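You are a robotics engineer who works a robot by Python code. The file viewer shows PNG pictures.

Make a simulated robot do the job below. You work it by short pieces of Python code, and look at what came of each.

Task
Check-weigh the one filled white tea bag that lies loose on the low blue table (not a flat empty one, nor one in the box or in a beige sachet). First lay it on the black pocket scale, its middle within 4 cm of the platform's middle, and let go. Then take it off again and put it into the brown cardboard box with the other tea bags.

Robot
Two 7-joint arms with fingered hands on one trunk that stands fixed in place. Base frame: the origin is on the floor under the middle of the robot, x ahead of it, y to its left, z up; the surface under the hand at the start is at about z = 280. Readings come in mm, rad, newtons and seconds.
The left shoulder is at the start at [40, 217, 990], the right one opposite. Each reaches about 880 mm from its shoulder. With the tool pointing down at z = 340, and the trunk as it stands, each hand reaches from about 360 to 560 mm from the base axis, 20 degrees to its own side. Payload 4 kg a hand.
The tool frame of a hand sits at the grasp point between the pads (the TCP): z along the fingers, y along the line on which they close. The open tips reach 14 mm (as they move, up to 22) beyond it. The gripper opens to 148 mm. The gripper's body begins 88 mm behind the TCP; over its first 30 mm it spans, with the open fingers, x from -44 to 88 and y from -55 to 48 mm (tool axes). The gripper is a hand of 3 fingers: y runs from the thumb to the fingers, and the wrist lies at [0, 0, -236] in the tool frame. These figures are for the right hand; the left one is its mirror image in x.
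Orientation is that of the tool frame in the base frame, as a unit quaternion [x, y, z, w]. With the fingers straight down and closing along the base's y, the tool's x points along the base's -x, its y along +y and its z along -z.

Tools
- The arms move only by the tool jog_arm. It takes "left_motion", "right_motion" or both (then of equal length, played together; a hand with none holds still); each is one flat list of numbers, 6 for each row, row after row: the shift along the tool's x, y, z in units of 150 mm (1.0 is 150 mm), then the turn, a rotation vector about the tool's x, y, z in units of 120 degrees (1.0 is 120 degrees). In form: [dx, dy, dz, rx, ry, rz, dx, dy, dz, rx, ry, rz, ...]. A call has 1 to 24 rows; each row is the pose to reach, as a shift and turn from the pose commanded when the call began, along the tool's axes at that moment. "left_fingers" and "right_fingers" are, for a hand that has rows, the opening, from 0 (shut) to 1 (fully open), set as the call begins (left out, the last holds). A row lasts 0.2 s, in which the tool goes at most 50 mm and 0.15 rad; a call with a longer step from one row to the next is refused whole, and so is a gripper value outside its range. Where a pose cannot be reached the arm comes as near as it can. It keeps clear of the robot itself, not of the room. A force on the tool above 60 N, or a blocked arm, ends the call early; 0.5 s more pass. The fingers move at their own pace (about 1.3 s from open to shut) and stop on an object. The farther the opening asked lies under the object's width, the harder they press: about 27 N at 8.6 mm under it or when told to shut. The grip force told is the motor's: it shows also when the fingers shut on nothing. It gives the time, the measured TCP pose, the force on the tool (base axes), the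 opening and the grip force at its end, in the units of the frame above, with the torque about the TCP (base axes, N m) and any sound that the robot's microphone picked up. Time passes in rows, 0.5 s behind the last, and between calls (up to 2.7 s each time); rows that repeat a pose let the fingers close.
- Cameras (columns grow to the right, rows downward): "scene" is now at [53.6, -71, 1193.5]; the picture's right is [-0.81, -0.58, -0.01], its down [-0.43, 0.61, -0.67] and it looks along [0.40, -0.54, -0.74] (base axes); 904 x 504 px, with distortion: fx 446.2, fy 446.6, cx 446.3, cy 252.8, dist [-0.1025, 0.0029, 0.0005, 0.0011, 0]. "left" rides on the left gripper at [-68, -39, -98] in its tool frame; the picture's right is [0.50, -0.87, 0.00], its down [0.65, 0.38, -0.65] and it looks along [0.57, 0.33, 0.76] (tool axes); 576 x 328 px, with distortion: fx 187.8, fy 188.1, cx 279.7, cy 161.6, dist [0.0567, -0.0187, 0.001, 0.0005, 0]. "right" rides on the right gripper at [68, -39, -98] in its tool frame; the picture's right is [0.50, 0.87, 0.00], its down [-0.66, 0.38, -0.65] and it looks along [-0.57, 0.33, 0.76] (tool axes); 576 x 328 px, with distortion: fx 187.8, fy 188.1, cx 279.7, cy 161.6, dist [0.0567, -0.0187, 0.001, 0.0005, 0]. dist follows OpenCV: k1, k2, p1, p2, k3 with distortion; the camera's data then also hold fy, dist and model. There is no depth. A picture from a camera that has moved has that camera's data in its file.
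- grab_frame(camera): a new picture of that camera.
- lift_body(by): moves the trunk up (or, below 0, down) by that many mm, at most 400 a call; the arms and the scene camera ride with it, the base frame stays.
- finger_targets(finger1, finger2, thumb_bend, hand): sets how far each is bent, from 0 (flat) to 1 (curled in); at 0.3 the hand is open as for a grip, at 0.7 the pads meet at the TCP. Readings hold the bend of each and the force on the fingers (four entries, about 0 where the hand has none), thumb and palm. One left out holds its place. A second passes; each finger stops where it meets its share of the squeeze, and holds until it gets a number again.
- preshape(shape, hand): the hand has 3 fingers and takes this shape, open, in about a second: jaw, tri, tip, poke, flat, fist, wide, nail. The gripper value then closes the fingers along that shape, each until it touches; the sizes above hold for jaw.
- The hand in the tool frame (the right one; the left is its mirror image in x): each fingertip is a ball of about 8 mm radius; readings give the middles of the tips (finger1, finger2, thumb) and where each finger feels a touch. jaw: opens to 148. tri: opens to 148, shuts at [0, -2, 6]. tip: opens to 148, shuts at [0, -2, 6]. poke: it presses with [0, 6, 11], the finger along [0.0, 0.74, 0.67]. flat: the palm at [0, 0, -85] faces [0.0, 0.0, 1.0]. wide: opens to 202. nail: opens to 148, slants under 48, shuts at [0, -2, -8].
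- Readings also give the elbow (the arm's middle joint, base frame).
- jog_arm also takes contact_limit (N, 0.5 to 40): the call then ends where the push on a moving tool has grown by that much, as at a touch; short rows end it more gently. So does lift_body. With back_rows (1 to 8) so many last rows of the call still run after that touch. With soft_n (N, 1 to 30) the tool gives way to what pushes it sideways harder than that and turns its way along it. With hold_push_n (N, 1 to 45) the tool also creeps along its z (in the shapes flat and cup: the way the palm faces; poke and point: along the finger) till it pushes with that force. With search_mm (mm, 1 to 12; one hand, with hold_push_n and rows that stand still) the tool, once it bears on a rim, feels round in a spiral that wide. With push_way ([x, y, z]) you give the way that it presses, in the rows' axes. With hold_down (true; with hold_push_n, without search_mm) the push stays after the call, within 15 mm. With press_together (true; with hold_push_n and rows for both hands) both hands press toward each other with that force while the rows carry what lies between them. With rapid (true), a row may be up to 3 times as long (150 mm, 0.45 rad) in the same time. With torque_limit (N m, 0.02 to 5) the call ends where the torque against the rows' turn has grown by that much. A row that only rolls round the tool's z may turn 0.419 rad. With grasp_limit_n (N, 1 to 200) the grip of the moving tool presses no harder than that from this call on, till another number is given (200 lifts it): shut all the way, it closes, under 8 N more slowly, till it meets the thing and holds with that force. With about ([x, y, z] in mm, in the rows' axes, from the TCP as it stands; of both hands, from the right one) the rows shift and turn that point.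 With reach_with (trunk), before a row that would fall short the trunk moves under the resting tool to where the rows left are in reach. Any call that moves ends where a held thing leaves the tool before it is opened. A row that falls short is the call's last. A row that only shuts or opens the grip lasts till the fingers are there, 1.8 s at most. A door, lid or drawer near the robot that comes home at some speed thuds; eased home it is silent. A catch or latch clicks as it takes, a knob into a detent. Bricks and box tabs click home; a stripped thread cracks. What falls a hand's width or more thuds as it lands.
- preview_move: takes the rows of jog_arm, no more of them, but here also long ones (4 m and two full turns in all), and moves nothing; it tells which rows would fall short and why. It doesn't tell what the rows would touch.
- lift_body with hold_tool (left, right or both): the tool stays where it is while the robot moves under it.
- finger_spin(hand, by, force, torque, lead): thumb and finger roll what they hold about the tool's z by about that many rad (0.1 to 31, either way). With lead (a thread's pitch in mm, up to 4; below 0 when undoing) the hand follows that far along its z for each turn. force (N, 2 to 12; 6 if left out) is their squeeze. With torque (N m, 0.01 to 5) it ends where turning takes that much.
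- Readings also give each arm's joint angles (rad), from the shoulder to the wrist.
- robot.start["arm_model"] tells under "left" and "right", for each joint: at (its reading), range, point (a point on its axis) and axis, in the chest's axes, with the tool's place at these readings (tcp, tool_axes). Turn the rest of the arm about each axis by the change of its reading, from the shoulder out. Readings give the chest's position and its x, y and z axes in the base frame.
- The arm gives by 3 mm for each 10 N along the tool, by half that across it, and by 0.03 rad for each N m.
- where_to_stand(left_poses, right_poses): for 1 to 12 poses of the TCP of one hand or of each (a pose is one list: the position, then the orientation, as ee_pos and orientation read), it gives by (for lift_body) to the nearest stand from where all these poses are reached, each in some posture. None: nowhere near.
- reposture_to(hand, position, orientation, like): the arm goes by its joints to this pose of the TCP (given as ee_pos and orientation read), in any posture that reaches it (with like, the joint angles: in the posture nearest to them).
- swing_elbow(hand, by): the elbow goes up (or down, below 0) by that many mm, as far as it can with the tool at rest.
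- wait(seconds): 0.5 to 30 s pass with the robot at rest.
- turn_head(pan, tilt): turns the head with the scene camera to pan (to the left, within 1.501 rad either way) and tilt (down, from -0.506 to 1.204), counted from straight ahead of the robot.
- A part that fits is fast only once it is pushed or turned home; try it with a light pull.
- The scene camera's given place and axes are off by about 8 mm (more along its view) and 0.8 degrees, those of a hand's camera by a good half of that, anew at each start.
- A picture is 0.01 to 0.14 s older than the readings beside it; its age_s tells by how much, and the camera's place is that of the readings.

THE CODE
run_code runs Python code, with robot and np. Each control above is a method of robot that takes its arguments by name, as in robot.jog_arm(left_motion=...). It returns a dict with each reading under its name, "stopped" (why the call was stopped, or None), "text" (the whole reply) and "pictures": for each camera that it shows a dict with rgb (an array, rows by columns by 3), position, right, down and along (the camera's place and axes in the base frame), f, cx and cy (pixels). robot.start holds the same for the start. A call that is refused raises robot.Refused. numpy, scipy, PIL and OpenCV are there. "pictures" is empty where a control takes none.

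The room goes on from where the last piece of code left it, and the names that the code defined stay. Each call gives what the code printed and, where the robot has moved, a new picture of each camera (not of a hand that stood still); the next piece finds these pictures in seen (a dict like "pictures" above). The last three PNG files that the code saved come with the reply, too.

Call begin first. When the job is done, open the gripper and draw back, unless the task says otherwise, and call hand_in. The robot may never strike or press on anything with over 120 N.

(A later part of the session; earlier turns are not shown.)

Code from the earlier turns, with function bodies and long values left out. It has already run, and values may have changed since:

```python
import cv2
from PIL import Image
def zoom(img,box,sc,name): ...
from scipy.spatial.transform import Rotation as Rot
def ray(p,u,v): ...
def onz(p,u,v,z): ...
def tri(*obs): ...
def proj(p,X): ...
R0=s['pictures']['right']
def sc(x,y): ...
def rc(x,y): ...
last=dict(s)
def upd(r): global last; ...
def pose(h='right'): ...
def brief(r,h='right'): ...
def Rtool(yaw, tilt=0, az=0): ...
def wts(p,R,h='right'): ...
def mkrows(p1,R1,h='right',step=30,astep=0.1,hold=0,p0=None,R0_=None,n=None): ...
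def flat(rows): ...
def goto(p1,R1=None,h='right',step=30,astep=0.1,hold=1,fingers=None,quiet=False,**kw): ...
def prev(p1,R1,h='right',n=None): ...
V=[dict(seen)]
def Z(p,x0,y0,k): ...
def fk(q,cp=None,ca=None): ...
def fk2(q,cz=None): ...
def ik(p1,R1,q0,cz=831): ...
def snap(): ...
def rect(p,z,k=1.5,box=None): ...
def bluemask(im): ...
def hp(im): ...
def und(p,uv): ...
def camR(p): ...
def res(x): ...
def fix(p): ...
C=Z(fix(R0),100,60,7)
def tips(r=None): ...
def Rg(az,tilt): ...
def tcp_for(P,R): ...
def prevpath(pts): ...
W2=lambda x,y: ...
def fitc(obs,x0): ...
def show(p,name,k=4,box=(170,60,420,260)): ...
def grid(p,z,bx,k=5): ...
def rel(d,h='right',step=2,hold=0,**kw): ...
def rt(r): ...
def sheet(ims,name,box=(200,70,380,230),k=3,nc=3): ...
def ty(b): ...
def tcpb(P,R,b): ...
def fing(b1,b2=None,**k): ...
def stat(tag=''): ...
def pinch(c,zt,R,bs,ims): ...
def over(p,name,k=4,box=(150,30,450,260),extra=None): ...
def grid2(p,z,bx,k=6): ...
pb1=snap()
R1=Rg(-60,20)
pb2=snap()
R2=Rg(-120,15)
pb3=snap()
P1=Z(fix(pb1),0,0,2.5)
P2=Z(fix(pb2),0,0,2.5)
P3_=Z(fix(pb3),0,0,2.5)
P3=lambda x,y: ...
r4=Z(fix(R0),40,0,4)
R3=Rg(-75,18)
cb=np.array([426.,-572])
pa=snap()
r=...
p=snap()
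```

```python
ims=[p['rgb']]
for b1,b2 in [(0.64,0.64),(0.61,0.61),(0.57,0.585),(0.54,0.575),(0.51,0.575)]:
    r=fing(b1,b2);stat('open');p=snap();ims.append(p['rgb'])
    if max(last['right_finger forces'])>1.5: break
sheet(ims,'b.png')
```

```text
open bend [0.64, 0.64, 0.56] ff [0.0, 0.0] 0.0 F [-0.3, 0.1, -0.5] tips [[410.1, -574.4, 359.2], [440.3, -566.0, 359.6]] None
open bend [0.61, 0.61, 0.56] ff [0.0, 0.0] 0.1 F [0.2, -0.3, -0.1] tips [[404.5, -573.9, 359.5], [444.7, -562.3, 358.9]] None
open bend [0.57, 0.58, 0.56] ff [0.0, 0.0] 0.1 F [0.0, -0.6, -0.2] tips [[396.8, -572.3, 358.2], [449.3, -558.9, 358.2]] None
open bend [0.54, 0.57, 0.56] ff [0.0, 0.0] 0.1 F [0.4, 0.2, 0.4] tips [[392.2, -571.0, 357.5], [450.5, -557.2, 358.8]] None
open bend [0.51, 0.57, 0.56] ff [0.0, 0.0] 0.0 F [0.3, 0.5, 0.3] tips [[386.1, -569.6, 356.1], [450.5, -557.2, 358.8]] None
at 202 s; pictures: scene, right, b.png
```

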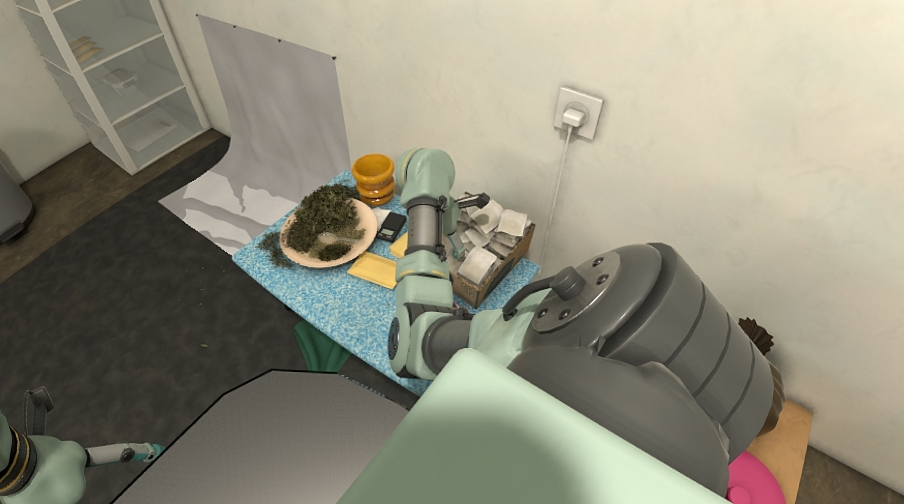

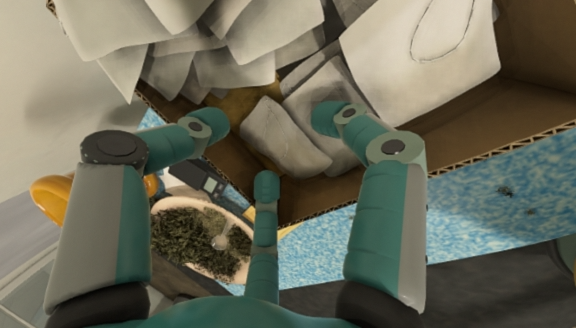

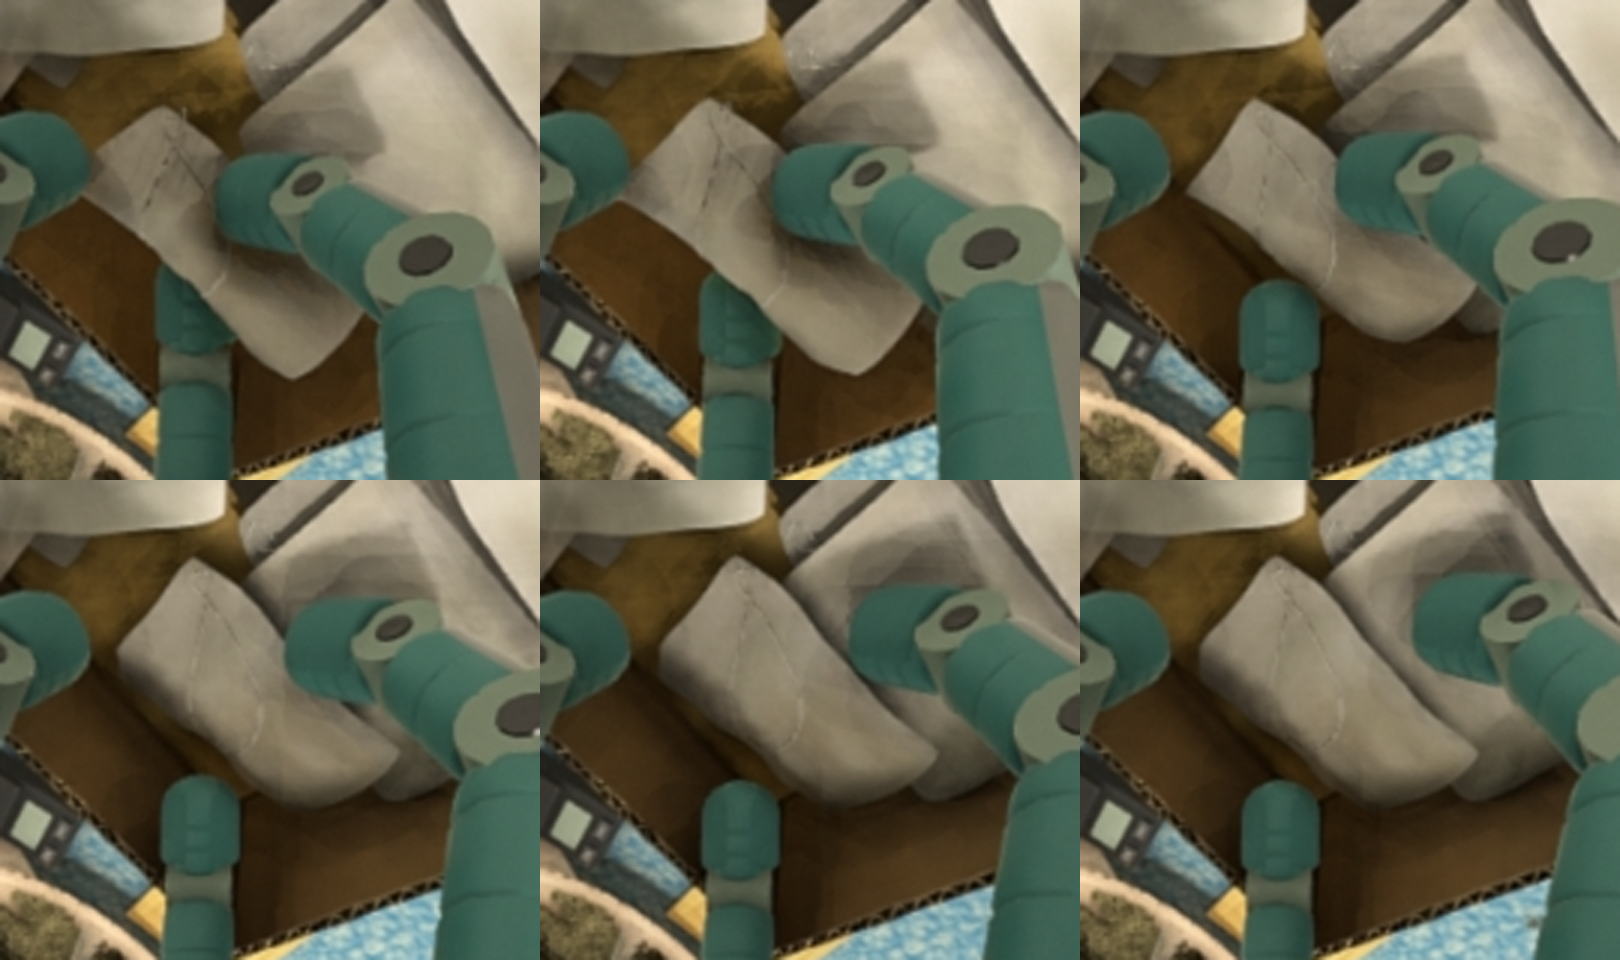

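```python
pin=p
r=rel([0,0,40],step=3,contact_limit=3)
r=rel([0,15,80],step=12)
r=upd(robot.preshape(shape='jaw',hand='right'))
R4=Rg(-110,15)
r=goto([440,-530,490],R4,quiet=True);stat()
pf=snap()
zoom(pf['rgb'],(130,0,430,200),4,'a.png');zoom(pin['rgb'],(130,0,430,200),4,'b.png')
```

```text
stopped None | time_s 204.9 | right_ee_pos [428.2, -576.9, 408.4] | right_orientation [-0.127, 0.98, -0.154, 0.024] | right_ft_force [-0.6, 0.0, 0.0] | right_width 51.9 | right_grasp_force 0.1 | right_finger forces [0.0, 0.0, 0.1, 0.1, 0.0, 0.0] | right_joint angles [0.579, 0.155, 0.853, 1.499, 1.962, 2.08, -0.387] | right_elbow [253.0, -297.8, 543.3] | chest position [-8.4, 0.4, 832.4] | 
["right joints allow a turn about the tool's z of: [3.491, -3.491]"]
tips [[387.3, -569.0, 395.8], [451.7, -556.6, 398.5], [436.5, -610.6, 413.3]]
stopped None | time_s 206.8 | right_ee_pos [426.0, -562.4, 488.7] | right_orientation [-0.127, 0.98, -0.154, 0.024] | right_ft_force [-0.5, 0.4, -0.6] | right_width 51.9 | right_grasp_force 0.1 | right_finger forces [0.0, 0.0, 0.0, 0.0, 0.1, 0.0] | right_joint angles [0.675, 0.15, 0.806, 1.669, 1.632, 2.443, -0.712] | right_elbow [278.8, -291.2, 564.2] | chest position [-8.3, 0.4, 832.2] | 
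["right joints allow a turn about the tool's z of: [3.665, -3.316]"]
tips [[385.1, -554.5, 476.1], [449.5, -542.1, 478.8], [434.3, -596.1, 493.6]]
 bend [0.3, 0.3, 0.3] ff [0.0, 0.0] 0.1 F [-0.1, 0.1, -0.1] tips [[385.8, -471.8, 472.2], [519.1, -520.1, 473.2]] None
at 210 s; pictures: scene, right, a.png, b.png
```

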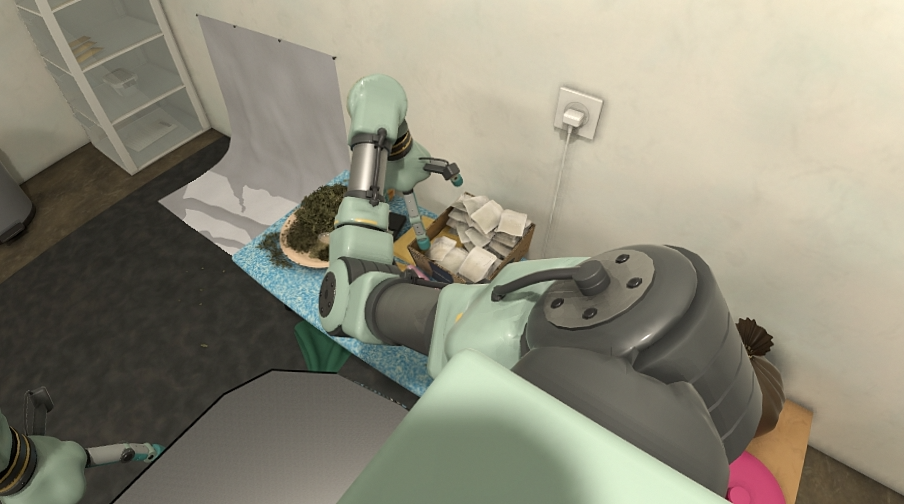

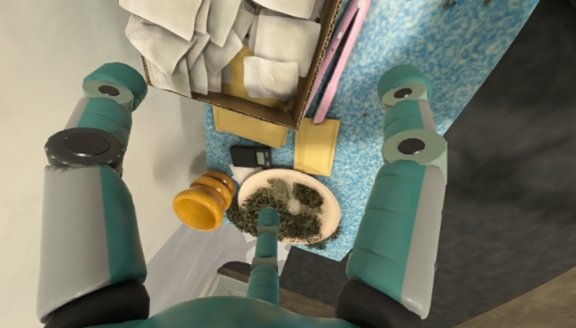

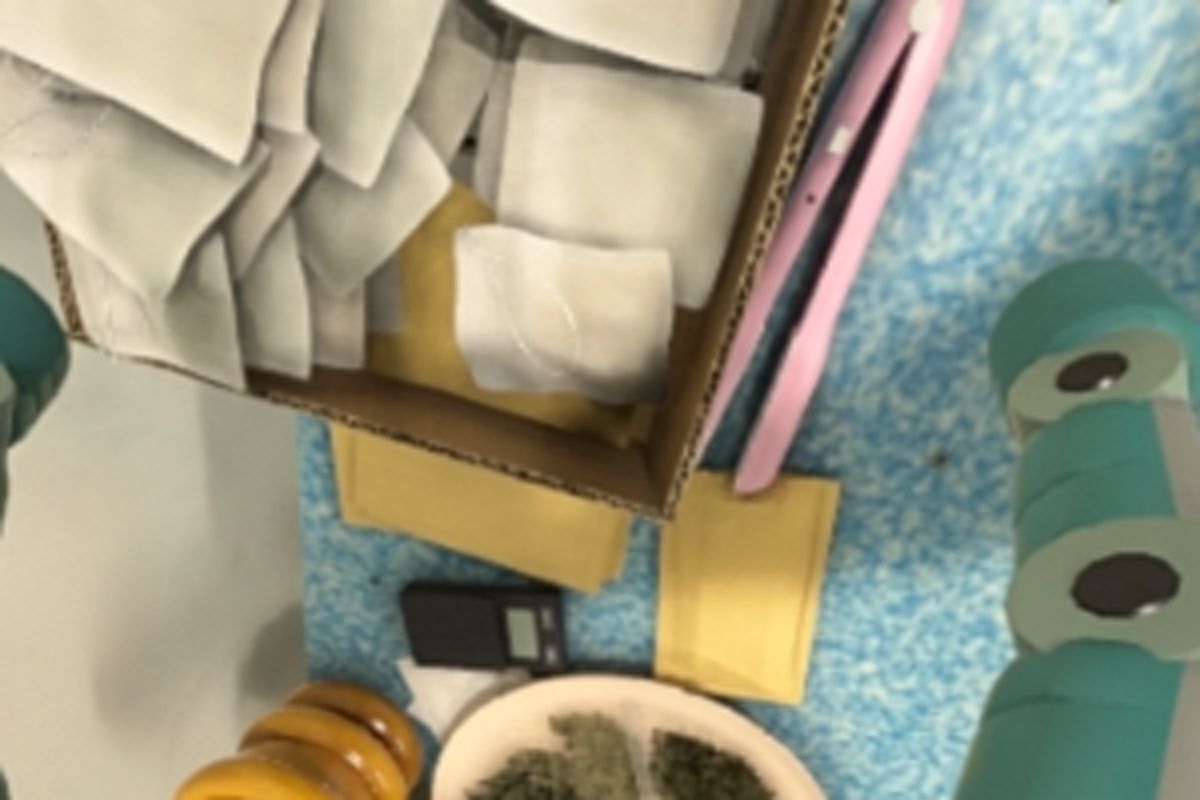

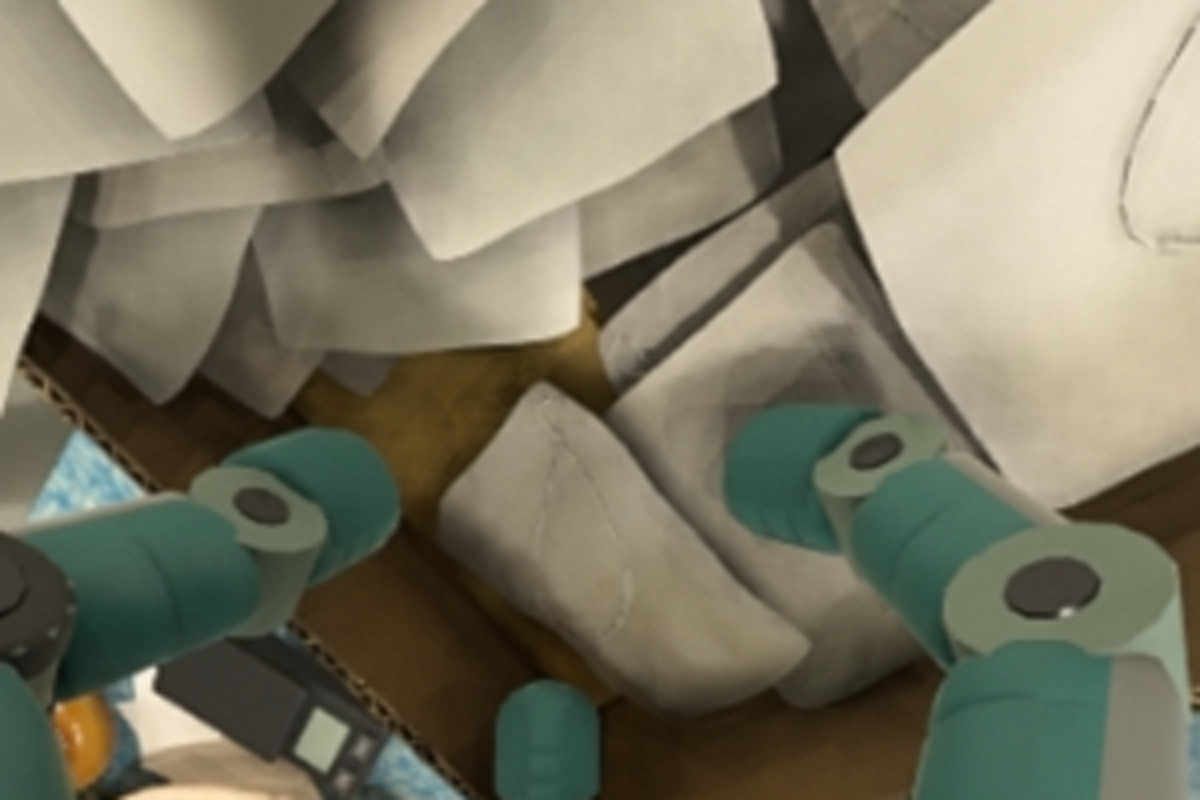

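```python
F=Z(fix(pf),130,0,4);G=Z(fix(pin),130,0,4)
print(tri(F(460,230),G(540,382)),tri(F(668,252),G(808,645)),tri(F(478,388),G(440,530)),tri(F(665,400),G(680,712)))
print('box corner',onz(*F(670,518),368.2).round(1))
r=goto([400,-380,520],Rtool(20,25,-60),quiet=True);stat()
r=goto([390,-330,500],Rtool(35,37,-55),quiet=True);brief(r)
r=upd(robot.wait(seconds=2))
now=robot.grab_frame(camera='scene')['pictures']['scene']
old=[v['scene'] for v in V if 'scene' in v][-1]
sheet([old['rgb'],now['rgb']],'a.png',box=(230,140,550,400),k=3,nc=2)
```

```text
(array([ 410.3, -603.1,  342.5]), [0.5, 0.5]) (array([ 401.2, -537.7,  349.4]), [0.5, 0.5]) (array([ 461.1, -598.1,  324.7]), [0.5, 0.5]) (array([ 446.4, -529.5,  327. ]), [1.3, 1.3])
box corner [ 471.  -516.2  368.2]
 bend [0.3, 0.3, 0.3] ff [0.0, 0.0] 0.0 F [0.3, 0.6, -0.9] tips [[321.4, -371.7, 489.9], [453.0, -320.2, 501.2]] None
stopped None | time_s 214.5 | right_ee_pos [398.0, -363.5, 514.6] | right_orientation [-0.212, 0.945, -0.236, 0.084] | right_ft_force [0.4, 0.3, -0.1] | right_width 147.4 | right_grasp_force 0.1 | right_finger forces [0.0, 0.0, 0.1, 0.0, 0.0, 0.0] | right_joint angles [1.936, -0.403, 2.567, 2.292, 2.566, 0.599, -1.562] | right_elbow [367.5, -85.6, 929.6] | chest position [-9.0, -0.4, 831.2] | 
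['right hand out of reach, approached as far as the arm can: row 2 (row 2: joint 2, 3 at its end (1 is at the shoulder); short by 9.0 mm and 0.052 rad)', "right joints allow a turn about the tool's z of: [4.538, -1.396]"]
at 216 s; pictures: scene, right, a.png
```

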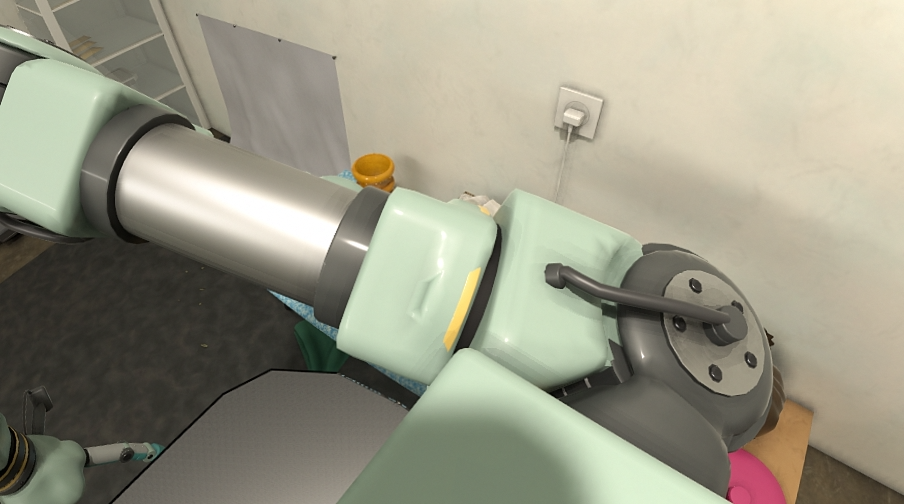

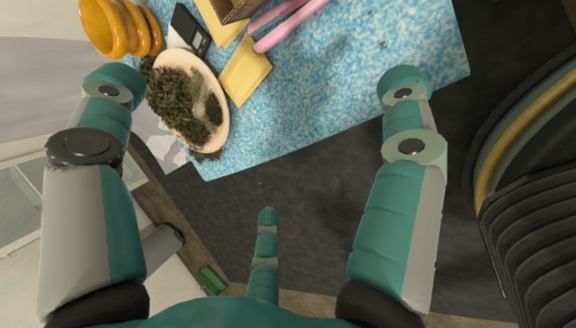

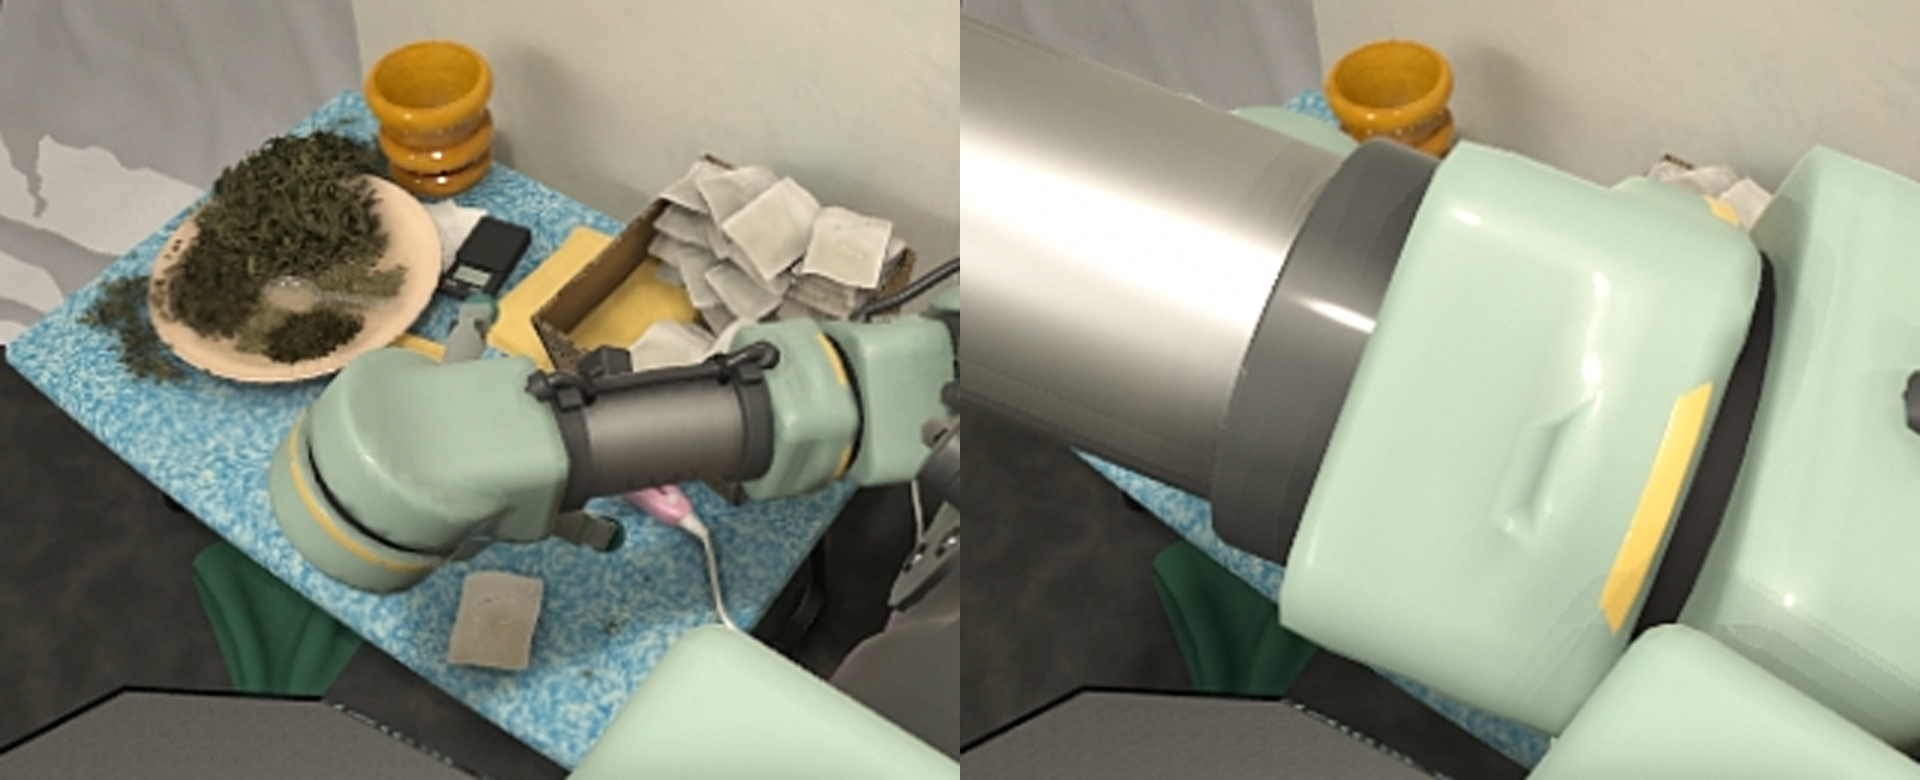

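```python
r=upd(robot.lift_body(by=150));brief(r)
pc,Rc=pose()
R5=Rot.from_euler('z',-50,degrees=True)*Rtool(20,10,-60)
print(prev([420,-410,650],R5))
r=goto([420,-410,650],R5,step=15,astep=0.07)
p=snap()
Image.fromarray(np.hstack([rect(fix(R0),280,1.3)[0],rect(fix(p),280,1.3)[0]])).save('a.png')
zoom(p['rgb'],(40,0,400,220),4,'b.png')
```

```text
stopped None | time_s 219.1 | right_ee_pos [396.9, -362.6, 661.6] | right_orientation [-0.212, 0.945, -0.235, 0.084] | right_ft_force [0.0, -0.1, 0.5] | right_width 147.4 | right_grasp_force 0.0 | right_finger forces [0.0, 0.0, 0.0, 0.0, 0.0, 0.0] | right_joint angles [1.937, -0.401, 2.567, 2.286, 2.56, 0.593, -1.559] | right_elbow [371.2, -88.1, 1078.1] | chest position [-10.6, 1.0, 980.4] | 
[]
every row is in reach
right fingertips at the last pose, as now bent (base frame): [[379.0, -341.0, 637.0], [502.0, -412.0, 641.0], [379.0, -481.0, 660.0]]
stopped None | time_s 222.6 | right_ee_pos [419.7, -409.4, 651.4] | right_orientation [0.259, 0.962, -0.09, -0.01] | right_ft_force [-0.5, -0.8, 0.0] | right_width 147.4 | right_grasp_force 0.1 | right_finger forces [0.1, 0.0, 0.0, 0.0, 0.0, 0.0] | right_joint angles [1.88, -0.169, 2.379, 1.831, 1.047, 0.731, 0.571] | right_elbow [393.9, -174.9, 1073.5] | chest position [-11.3, -0.8, 980.7] | 
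["right joints allow a turn about the tool's z of: [2.793, -3.665]"]
at 223 s; pictures: scene, right, left, a.png, b.png
```

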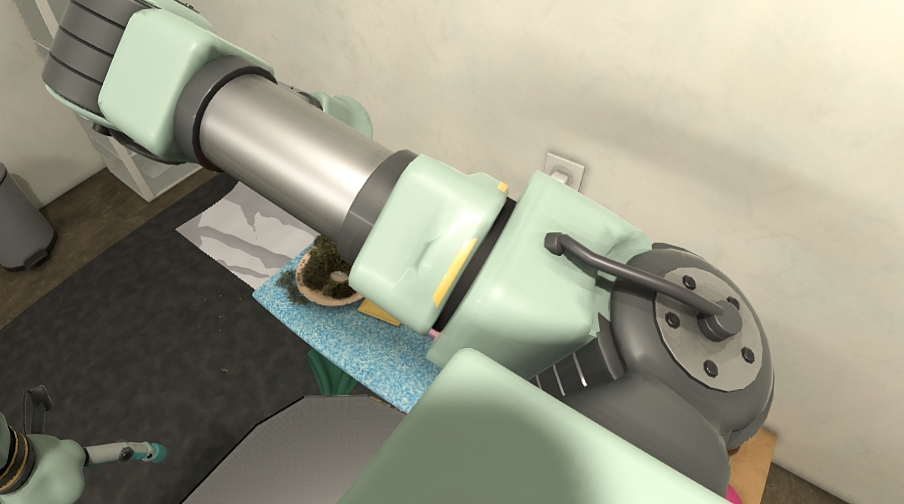

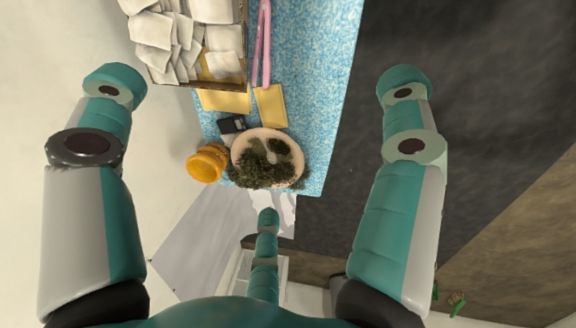

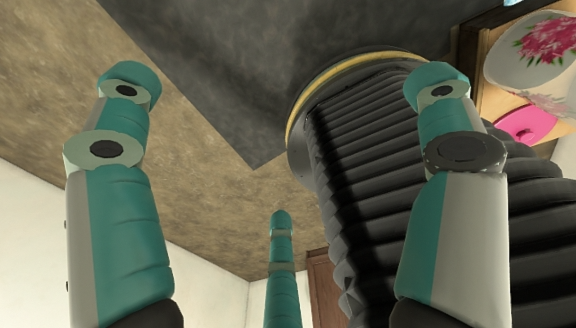

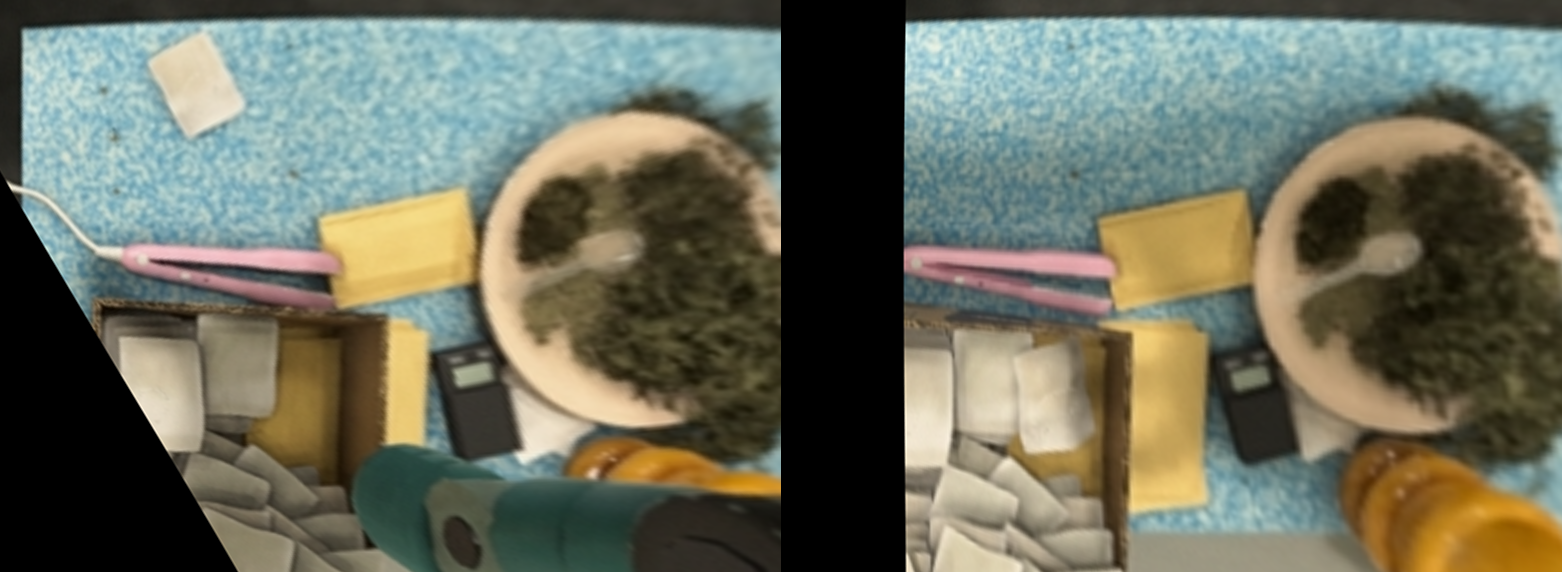

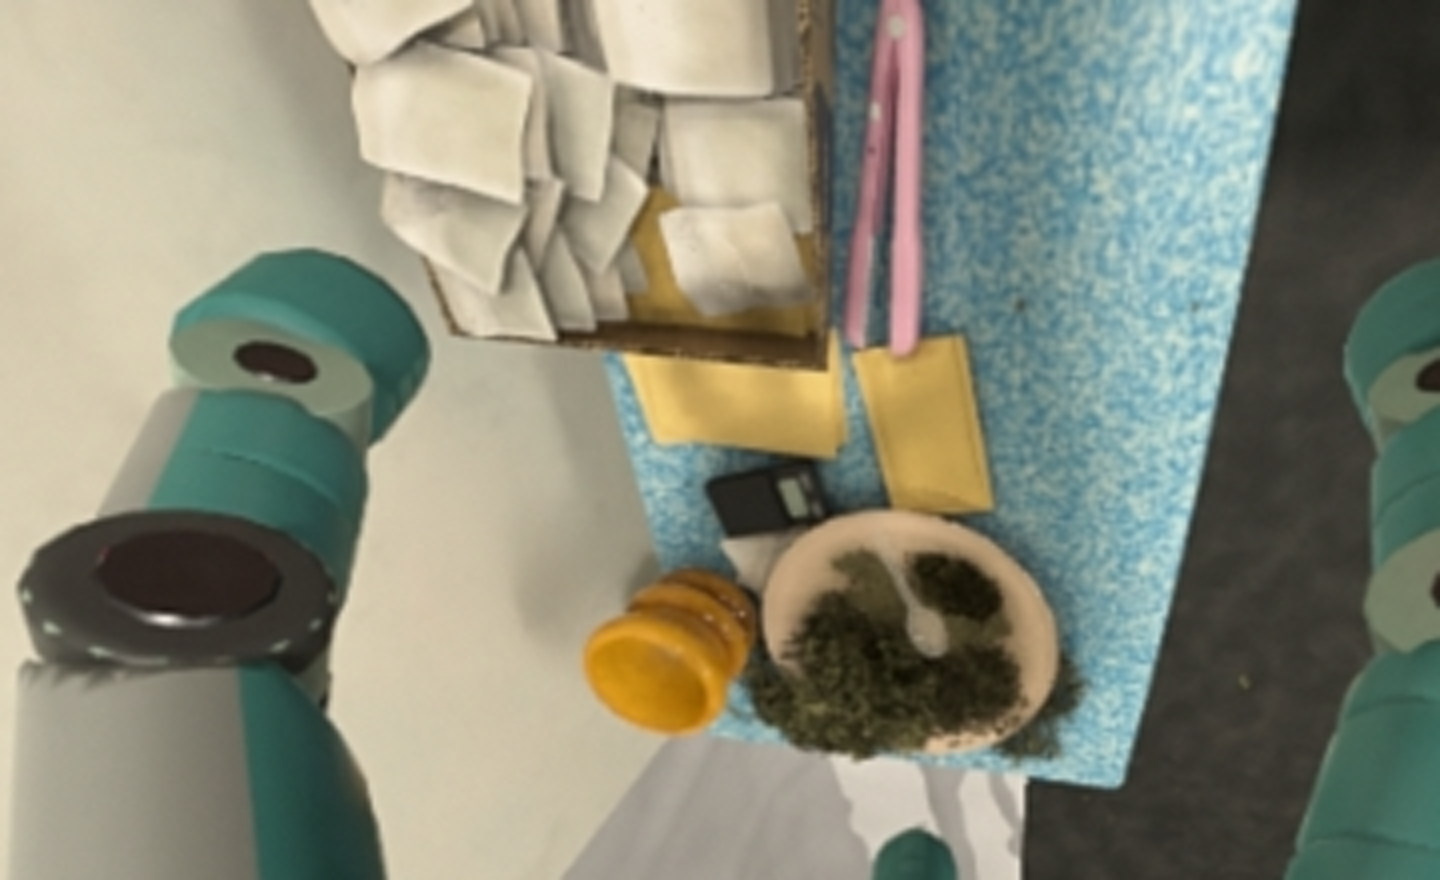

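Request:
hand_in()

```text
Handed in.
```

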